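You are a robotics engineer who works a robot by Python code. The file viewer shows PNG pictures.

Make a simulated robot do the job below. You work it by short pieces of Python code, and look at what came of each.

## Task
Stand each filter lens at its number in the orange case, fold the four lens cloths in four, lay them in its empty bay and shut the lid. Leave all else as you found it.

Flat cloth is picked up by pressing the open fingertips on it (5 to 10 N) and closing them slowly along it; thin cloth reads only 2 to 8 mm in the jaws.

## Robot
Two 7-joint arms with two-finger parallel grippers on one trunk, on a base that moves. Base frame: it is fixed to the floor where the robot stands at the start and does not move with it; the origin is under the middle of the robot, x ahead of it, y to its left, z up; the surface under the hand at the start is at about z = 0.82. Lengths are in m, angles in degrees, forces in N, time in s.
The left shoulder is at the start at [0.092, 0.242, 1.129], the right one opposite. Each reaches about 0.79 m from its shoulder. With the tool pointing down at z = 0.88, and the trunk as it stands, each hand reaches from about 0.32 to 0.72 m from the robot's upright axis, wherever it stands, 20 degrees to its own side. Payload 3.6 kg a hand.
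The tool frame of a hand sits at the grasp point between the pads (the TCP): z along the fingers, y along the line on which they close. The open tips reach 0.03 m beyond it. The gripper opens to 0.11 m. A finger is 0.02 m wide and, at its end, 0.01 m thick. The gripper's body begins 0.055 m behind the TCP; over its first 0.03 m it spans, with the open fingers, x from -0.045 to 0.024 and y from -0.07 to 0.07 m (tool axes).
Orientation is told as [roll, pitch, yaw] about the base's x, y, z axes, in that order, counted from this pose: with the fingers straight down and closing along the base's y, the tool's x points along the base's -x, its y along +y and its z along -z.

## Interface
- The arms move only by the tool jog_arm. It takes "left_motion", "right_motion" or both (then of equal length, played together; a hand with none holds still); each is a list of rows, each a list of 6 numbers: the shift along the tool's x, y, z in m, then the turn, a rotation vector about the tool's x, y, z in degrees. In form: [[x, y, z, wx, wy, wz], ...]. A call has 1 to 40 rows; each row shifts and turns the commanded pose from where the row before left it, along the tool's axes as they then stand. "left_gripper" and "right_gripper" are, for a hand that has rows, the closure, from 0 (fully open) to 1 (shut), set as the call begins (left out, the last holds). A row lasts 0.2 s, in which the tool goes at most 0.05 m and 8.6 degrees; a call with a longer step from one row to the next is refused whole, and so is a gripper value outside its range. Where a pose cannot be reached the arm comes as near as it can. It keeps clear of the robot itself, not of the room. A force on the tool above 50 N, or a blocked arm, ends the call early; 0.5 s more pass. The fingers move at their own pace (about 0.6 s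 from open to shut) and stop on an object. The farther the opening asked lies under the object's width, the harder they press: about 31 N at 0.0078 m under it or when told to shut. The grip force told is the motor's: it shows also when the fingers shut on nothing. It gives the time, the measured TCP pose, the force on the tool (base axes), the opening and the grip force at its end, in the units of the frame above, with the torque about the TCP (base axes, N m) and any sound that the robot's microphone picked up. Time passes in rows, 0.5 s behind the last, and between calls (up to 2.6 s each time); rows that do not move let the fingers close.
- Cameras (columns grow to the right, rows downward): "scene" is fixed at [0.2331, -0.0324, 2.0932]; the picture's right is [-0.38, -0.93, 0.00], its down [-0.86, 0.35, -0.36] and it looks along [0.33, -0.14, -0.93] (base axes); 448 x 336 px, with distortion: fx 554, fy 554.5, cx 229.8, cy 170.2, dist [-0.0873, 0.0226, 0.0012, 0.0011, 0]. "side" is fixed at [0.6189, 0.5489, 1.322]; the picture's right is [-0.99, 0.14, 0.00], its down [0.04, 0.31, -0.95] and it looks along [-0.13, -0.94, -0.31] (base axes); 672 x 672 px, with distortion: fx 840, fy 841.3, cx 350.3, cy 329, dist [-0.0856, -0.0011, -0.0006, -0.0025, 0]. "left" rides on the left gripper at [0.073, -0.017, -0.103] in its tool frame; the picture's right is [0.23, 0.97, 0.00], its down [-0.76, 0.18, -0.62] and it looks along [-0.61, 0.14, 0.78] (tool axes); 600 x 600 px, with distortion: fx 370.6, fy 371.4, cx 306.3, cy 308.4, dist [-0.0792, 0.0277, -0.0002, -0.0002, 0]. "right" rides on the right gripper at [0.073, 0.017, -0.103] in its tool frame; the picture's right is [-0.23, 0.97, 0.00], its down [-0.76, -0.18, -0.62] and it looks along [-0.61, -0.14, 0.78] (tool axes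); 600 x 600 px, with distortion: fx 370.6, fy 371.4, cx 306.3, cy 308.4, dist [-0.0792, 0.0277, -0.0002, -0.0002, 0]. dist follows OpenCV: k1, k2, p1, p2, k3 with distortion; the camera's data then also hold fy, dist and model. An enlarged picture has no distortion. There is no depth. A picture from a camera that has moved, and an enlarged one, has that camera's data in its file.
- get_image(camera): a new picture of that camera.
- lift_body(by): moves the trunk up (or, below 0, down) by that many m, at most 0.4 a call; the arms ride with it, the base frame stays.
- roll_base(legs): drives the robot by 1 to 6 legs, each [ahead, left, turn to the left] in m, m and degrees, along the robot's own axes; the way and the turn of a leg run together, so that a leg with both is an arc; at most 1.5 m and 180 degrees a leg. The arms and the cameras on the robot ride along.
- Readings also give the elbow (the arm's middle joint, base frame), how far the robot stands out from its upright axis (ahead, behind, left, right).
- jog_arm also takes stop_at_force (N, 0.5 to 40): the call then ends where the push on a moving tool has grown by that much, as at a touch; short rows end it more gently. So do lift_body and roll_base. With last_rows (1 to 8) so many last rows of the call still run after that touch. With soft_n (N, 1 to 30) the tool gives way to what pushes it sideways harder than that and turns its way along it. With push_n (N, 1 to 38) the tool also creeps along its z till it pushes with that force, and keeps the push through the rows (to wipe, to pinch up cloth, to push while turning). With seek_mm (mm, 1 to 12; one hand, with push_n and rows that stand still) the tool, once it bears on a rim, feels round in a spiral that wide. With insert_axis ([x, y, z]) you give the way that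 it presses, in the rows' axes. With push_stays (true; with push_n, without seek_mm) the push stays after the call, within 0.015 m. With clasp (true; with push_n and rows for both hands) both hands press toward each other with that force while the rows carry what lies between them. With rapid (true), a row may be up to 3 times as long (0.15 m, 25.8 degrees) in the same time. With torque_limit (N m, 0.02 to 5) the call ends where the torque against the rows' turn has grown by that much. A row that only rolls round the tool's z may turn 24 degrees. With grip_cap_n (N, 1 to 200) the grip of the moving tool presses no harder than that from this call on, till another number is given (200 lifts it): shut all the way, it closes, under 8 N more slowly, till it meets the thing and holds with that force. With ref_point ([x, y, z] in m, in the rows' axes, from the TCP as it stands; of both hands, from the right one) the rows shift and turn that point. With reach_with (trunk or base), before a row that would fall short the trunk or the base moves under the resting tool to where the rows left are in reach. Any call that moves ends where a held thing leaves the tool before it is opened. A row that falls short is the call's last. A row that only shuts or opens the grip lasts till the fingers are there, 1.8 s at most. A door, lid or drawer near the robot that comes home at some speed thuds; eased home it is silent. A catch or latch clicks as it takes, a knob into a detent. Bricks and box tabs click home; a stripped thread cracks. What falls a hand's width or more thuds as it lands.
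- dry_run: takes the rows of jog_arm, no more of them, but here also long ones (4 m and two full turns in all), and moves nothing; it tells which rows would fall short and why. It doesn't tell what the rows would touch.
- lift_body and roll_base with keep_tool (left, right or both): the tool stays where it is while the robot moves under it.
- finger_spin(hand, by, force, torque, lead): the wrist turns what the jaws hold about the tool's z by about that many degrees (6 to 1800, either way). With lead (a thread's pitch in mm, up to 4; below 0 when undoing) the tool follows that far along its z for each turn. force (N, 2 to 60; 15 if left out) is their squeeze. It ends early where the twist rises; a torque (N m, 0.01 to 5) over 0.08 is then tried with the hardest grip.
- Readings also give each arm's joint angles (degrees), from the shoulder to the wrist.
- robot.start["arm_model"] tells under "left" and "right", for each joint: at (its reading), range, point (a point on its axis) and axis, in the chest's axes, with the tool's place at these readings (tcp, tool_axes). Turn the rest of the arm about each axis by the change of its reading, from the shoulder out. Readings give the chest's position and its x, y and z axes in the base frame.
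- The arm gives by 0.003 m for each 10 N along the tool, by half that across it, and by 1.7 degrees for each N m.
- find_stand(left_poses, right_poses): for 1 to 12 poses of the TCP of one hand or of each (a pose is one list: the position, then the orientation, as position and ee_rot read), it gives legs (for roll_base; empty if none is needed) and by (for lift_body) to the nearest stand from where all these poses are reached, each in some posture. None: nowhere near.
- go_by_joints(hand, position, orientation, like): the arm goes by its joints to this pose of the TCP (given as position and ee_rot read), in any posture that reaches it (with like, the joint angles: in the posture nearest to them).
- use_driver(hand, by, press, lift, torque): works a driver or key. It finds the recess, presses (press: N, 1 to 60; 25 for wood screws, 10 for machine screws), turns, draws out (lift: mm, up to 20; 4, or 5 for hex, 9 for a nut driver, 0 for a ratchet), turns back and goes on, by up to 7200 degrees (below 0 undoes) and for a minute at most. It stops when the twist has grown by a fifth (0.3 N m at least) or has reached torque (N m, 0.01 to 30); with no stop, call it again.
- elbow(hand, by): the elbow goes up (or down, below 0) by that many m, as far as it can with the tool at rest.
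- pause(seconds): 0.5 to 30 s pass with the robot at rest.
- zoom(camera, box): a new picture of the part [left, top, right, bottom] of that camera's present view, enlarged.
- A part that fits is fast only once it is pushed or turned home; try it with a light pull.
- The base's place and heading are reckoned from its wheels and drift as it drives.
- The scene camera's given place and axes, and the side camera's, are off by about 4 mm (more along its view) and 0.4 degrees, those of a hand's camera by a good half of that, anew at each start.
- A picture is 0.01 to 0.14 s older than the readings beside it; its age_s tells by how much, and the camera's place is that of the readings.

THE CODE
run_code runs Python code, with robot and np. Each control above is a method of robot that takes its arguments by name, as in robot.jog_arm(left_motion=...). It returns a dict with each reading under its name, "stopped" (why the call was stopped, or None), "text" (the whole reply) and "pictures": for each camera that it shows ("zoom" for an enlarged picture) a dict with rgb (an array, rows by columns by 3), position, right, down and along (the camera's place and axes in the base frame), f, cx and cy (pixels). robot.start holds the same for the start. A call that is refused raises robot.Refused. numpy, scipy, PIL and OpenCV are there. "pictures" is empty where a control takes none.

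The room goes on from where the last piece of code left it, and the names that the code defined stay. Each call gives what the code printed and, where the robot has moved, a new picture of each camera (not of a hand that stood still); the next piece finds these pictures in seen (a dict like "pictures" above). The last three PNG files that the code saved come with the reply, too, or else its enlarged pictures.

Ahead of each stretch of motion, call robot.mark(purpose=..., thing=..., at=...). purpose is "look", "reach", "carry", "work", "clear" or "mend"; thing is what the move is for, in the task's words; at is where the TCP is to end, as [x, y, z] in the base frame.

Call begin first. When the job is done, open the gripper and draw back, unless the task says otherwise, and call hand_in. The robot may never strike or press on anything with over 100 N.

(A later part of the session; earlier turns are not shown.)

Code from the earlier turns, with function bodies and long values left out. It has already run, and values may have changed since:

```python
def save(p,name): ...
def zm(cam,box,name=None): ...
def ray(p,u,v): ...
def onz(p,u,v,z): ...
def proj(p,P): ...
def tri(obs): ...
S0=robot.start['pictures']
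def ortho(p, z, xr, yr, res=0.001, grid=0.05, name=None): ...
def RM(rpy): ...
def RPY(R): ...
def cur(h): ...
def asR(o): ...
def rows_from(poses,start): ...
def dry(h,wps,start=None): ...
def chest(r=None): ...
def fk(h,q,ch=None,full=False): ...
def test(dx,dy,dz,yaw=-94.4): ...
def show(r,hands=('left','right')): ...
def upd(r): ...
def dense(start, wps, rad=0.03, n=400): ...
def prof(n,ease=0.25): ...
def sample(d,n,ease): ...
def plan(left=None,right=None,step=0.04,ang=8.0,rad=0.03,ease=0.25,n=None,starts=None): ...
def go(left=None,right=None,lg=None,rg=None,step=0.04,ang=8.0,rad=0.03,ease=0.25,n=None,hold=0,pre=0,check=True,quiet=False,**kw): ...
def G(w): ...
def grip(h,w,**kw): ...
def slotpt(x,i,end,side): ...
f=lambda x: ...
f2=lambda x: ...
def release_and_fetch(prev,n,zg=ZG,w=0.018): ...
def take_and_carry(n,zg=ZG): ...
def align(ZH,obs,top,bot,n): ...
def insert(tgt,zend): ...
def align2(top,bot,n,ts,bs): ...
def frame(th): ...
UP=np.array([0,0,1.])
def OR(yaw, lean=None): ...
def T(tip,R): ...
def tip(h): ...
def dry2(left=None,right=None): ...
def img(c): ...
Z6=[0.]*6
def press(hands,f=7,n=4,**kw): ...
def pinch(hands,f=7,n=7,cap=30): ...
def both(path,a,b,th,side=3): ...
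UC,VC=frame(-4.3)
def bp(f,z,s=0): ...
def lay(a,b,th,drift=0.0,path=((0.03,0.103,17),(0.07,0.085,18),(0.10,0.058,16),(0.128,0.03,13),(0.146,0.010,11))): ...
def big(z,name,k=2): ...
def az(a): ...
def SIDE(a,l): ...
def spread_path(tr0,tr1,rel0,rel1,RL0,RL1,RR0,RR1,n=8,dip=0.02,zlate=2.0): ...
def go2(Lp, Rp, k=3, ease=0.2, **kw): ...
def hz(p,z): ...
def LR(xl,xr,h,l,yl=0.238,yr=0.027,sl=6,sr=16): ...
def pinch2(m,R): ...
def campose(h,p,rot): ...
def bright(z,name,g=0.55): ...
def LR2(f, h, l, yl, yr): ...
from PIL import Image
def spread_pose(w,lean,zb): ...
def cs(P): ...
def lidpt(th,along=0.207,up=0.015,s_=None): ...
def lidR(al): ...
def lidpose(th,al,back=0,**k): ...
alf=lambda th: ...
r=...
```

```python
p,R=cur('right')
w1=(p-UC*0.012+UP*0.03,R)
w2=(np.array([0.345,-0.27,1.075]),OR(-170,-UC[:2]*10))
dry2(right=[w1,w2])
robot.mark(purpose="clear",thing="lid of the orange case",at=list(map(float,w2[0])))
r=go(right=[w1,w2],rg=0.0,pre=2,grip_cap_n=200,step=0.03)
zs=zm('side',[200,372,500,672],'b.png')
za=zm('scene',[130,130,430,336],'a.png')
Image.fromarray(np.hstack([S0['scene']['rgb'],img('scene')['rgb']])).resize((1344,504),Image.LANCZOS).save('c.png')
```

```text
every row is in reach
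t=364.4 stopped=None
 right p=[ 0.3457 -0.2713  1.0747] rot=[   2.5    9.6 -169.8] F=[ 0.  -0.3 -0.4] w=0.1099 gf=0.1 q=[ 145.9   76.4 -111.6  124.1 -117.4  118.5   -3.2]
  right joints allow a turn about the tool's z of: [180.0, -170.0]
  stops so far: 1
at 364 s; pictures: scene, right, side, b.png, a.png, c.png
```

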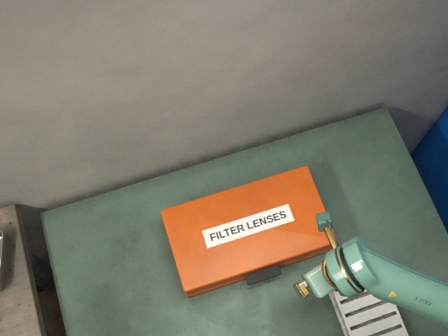

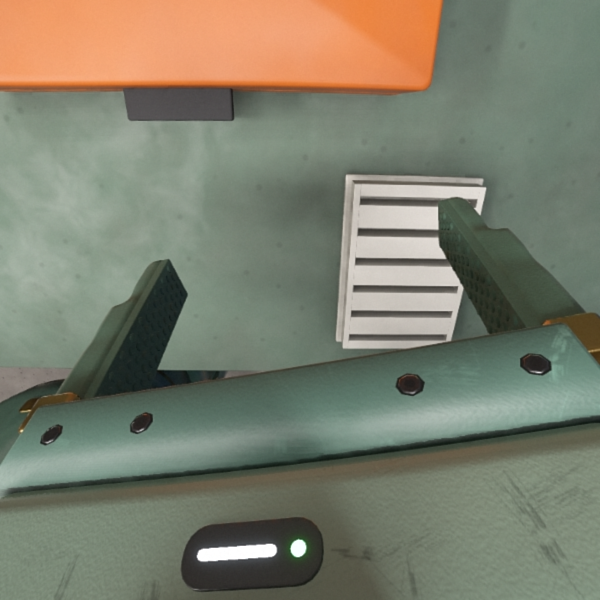

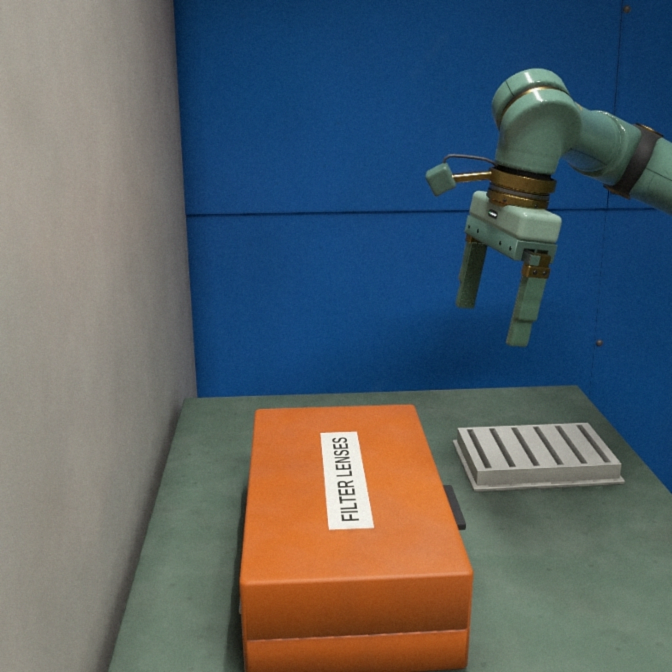

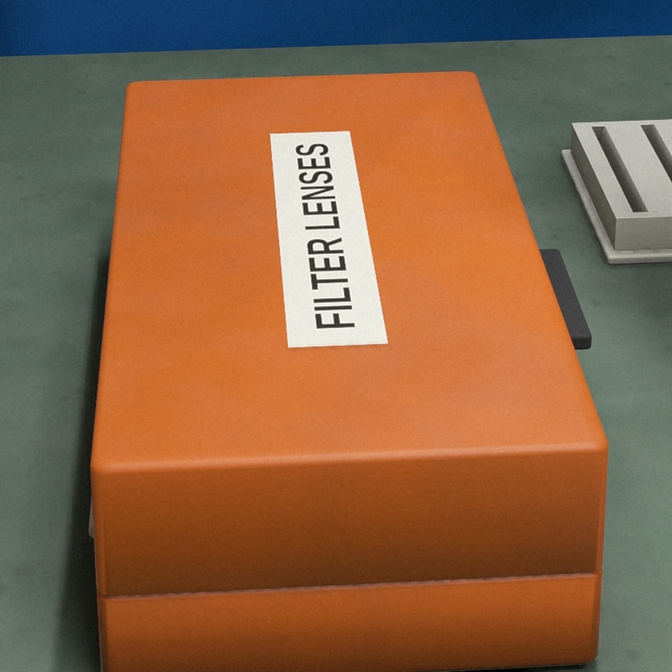

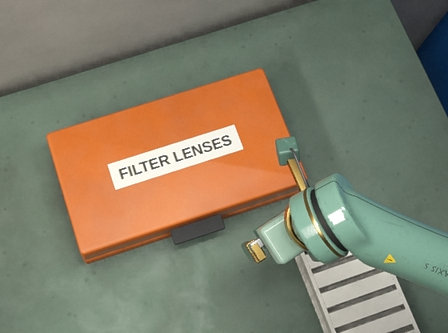

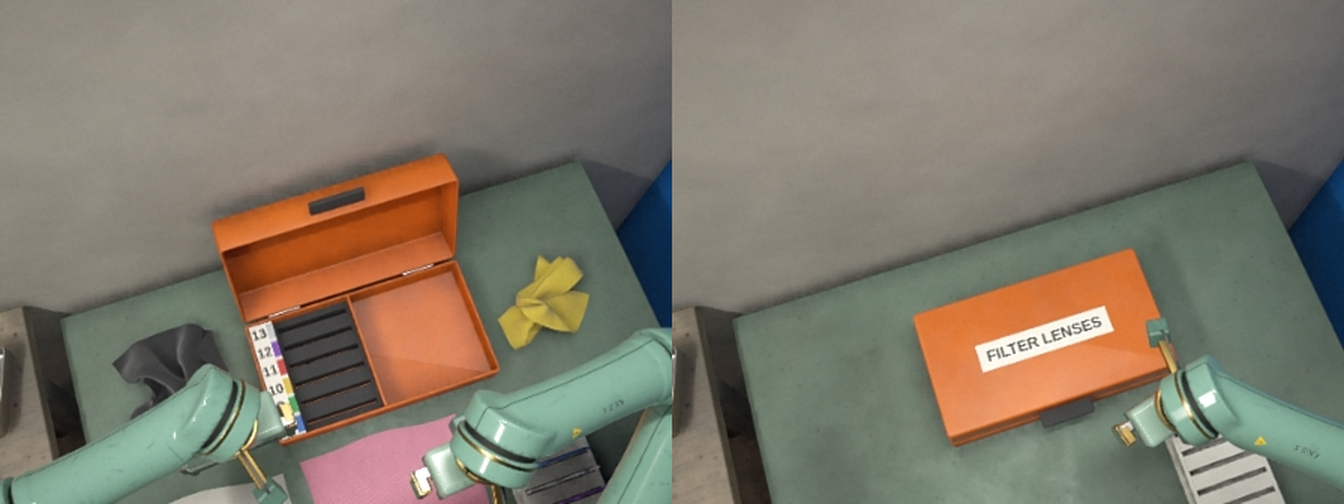

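```python
robot.mark(purpose="clear",thing="left gripper, empty",at=list(map(float,cur('left')[0])))
r=upd(robot.jog_arm(left_motion=[Z6],left_gripper=0.0)); show(r)
Image.fromarray(np.hstack([S0['side']['rgb'],img('side')['rgb']])).save('c.png')
```

```text
t=365.4 stopped=None
 left p=[0.39   0.3514 1.0701] rot=[-0.1  0.  84.3] F=[ 0.   0.1 -0.1] w=0.1096 gf=0.0 q=[ 146.4   52.8 -121.9  111.1  -97.3  104.7  -78.6]
 right p=[ 0.3459 -0.2714  1.0743] rot=[   2.5    9.6 -169.8] F=[ 0.  -0.4  0.2] w=0.1099 gf=0.1 q=[ 145.9   76.4 -111.6  124.  -117.4  118.4   -3.2]
  left_mean force: [0.01, 0.07, -0.08]
  right_mean force: [0.08, -0.42, 0.03]
  left joints allow a turn about the tool's z of: [90.0, -250.0]
  stops so far: 1
at 365 s; pictures: scene, left, side, c.png
```

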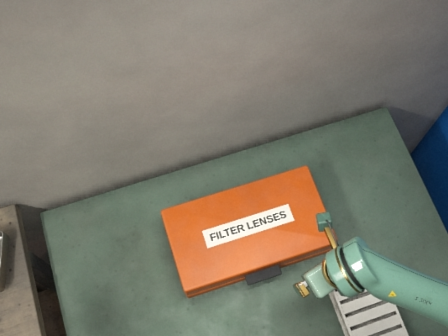

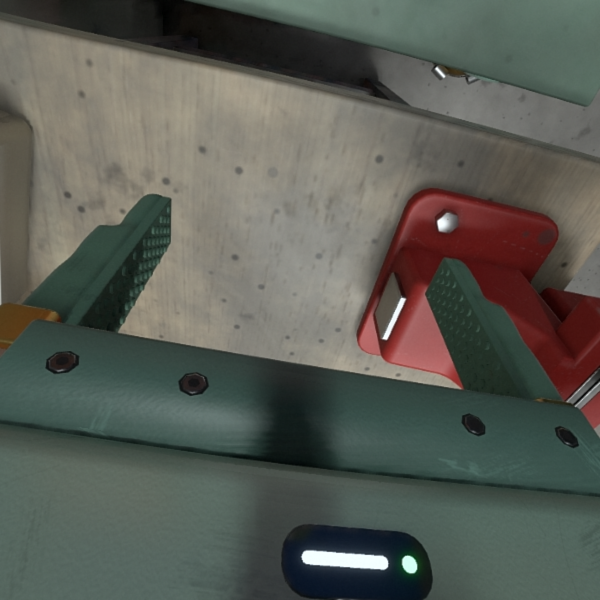

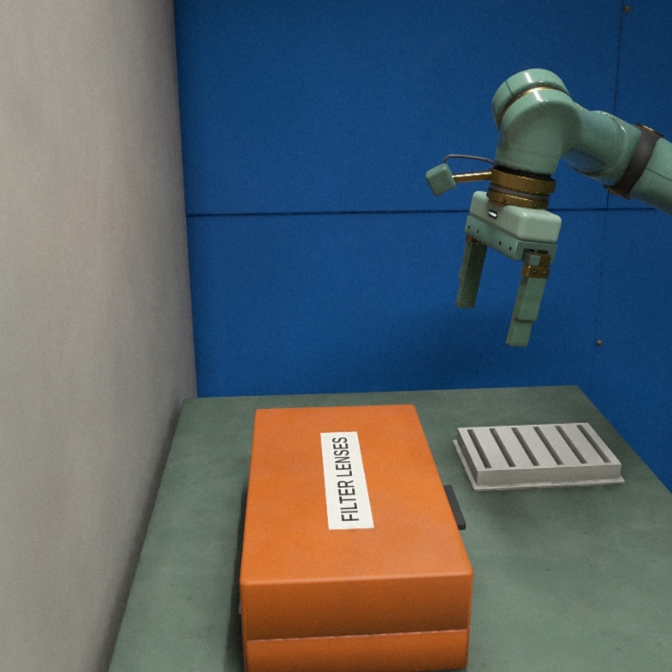

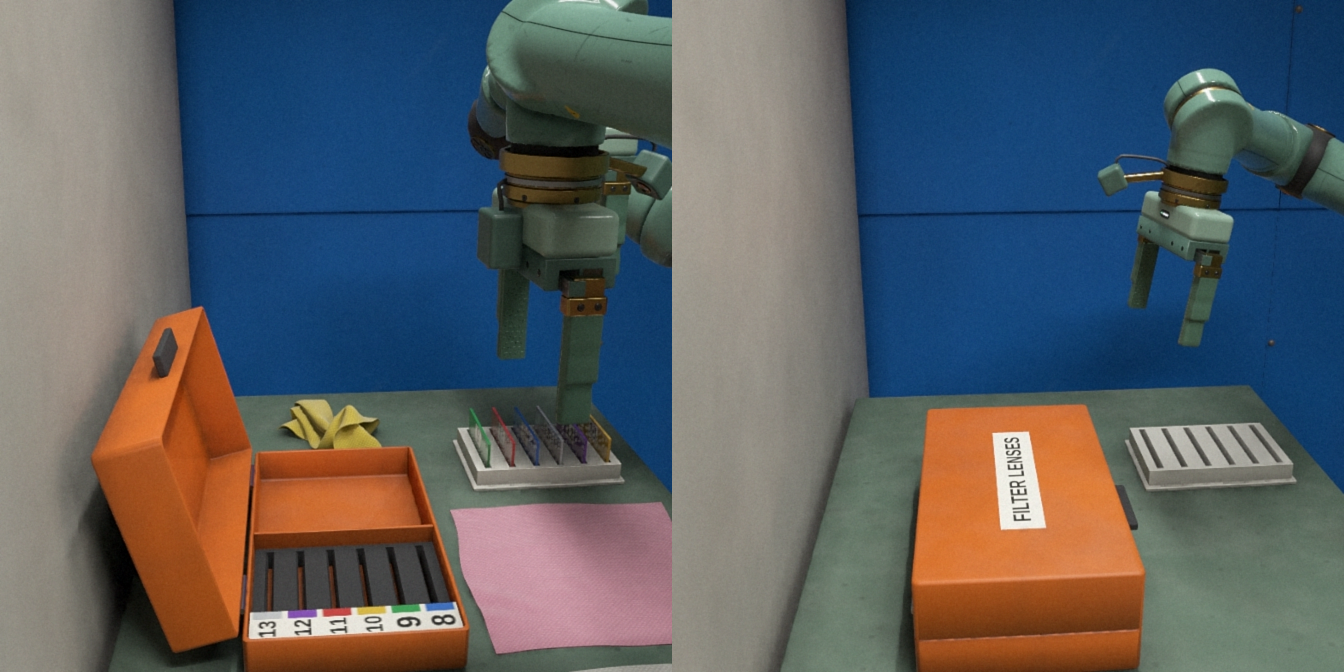

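Request:
hand_in()

```text
Handed in.
```

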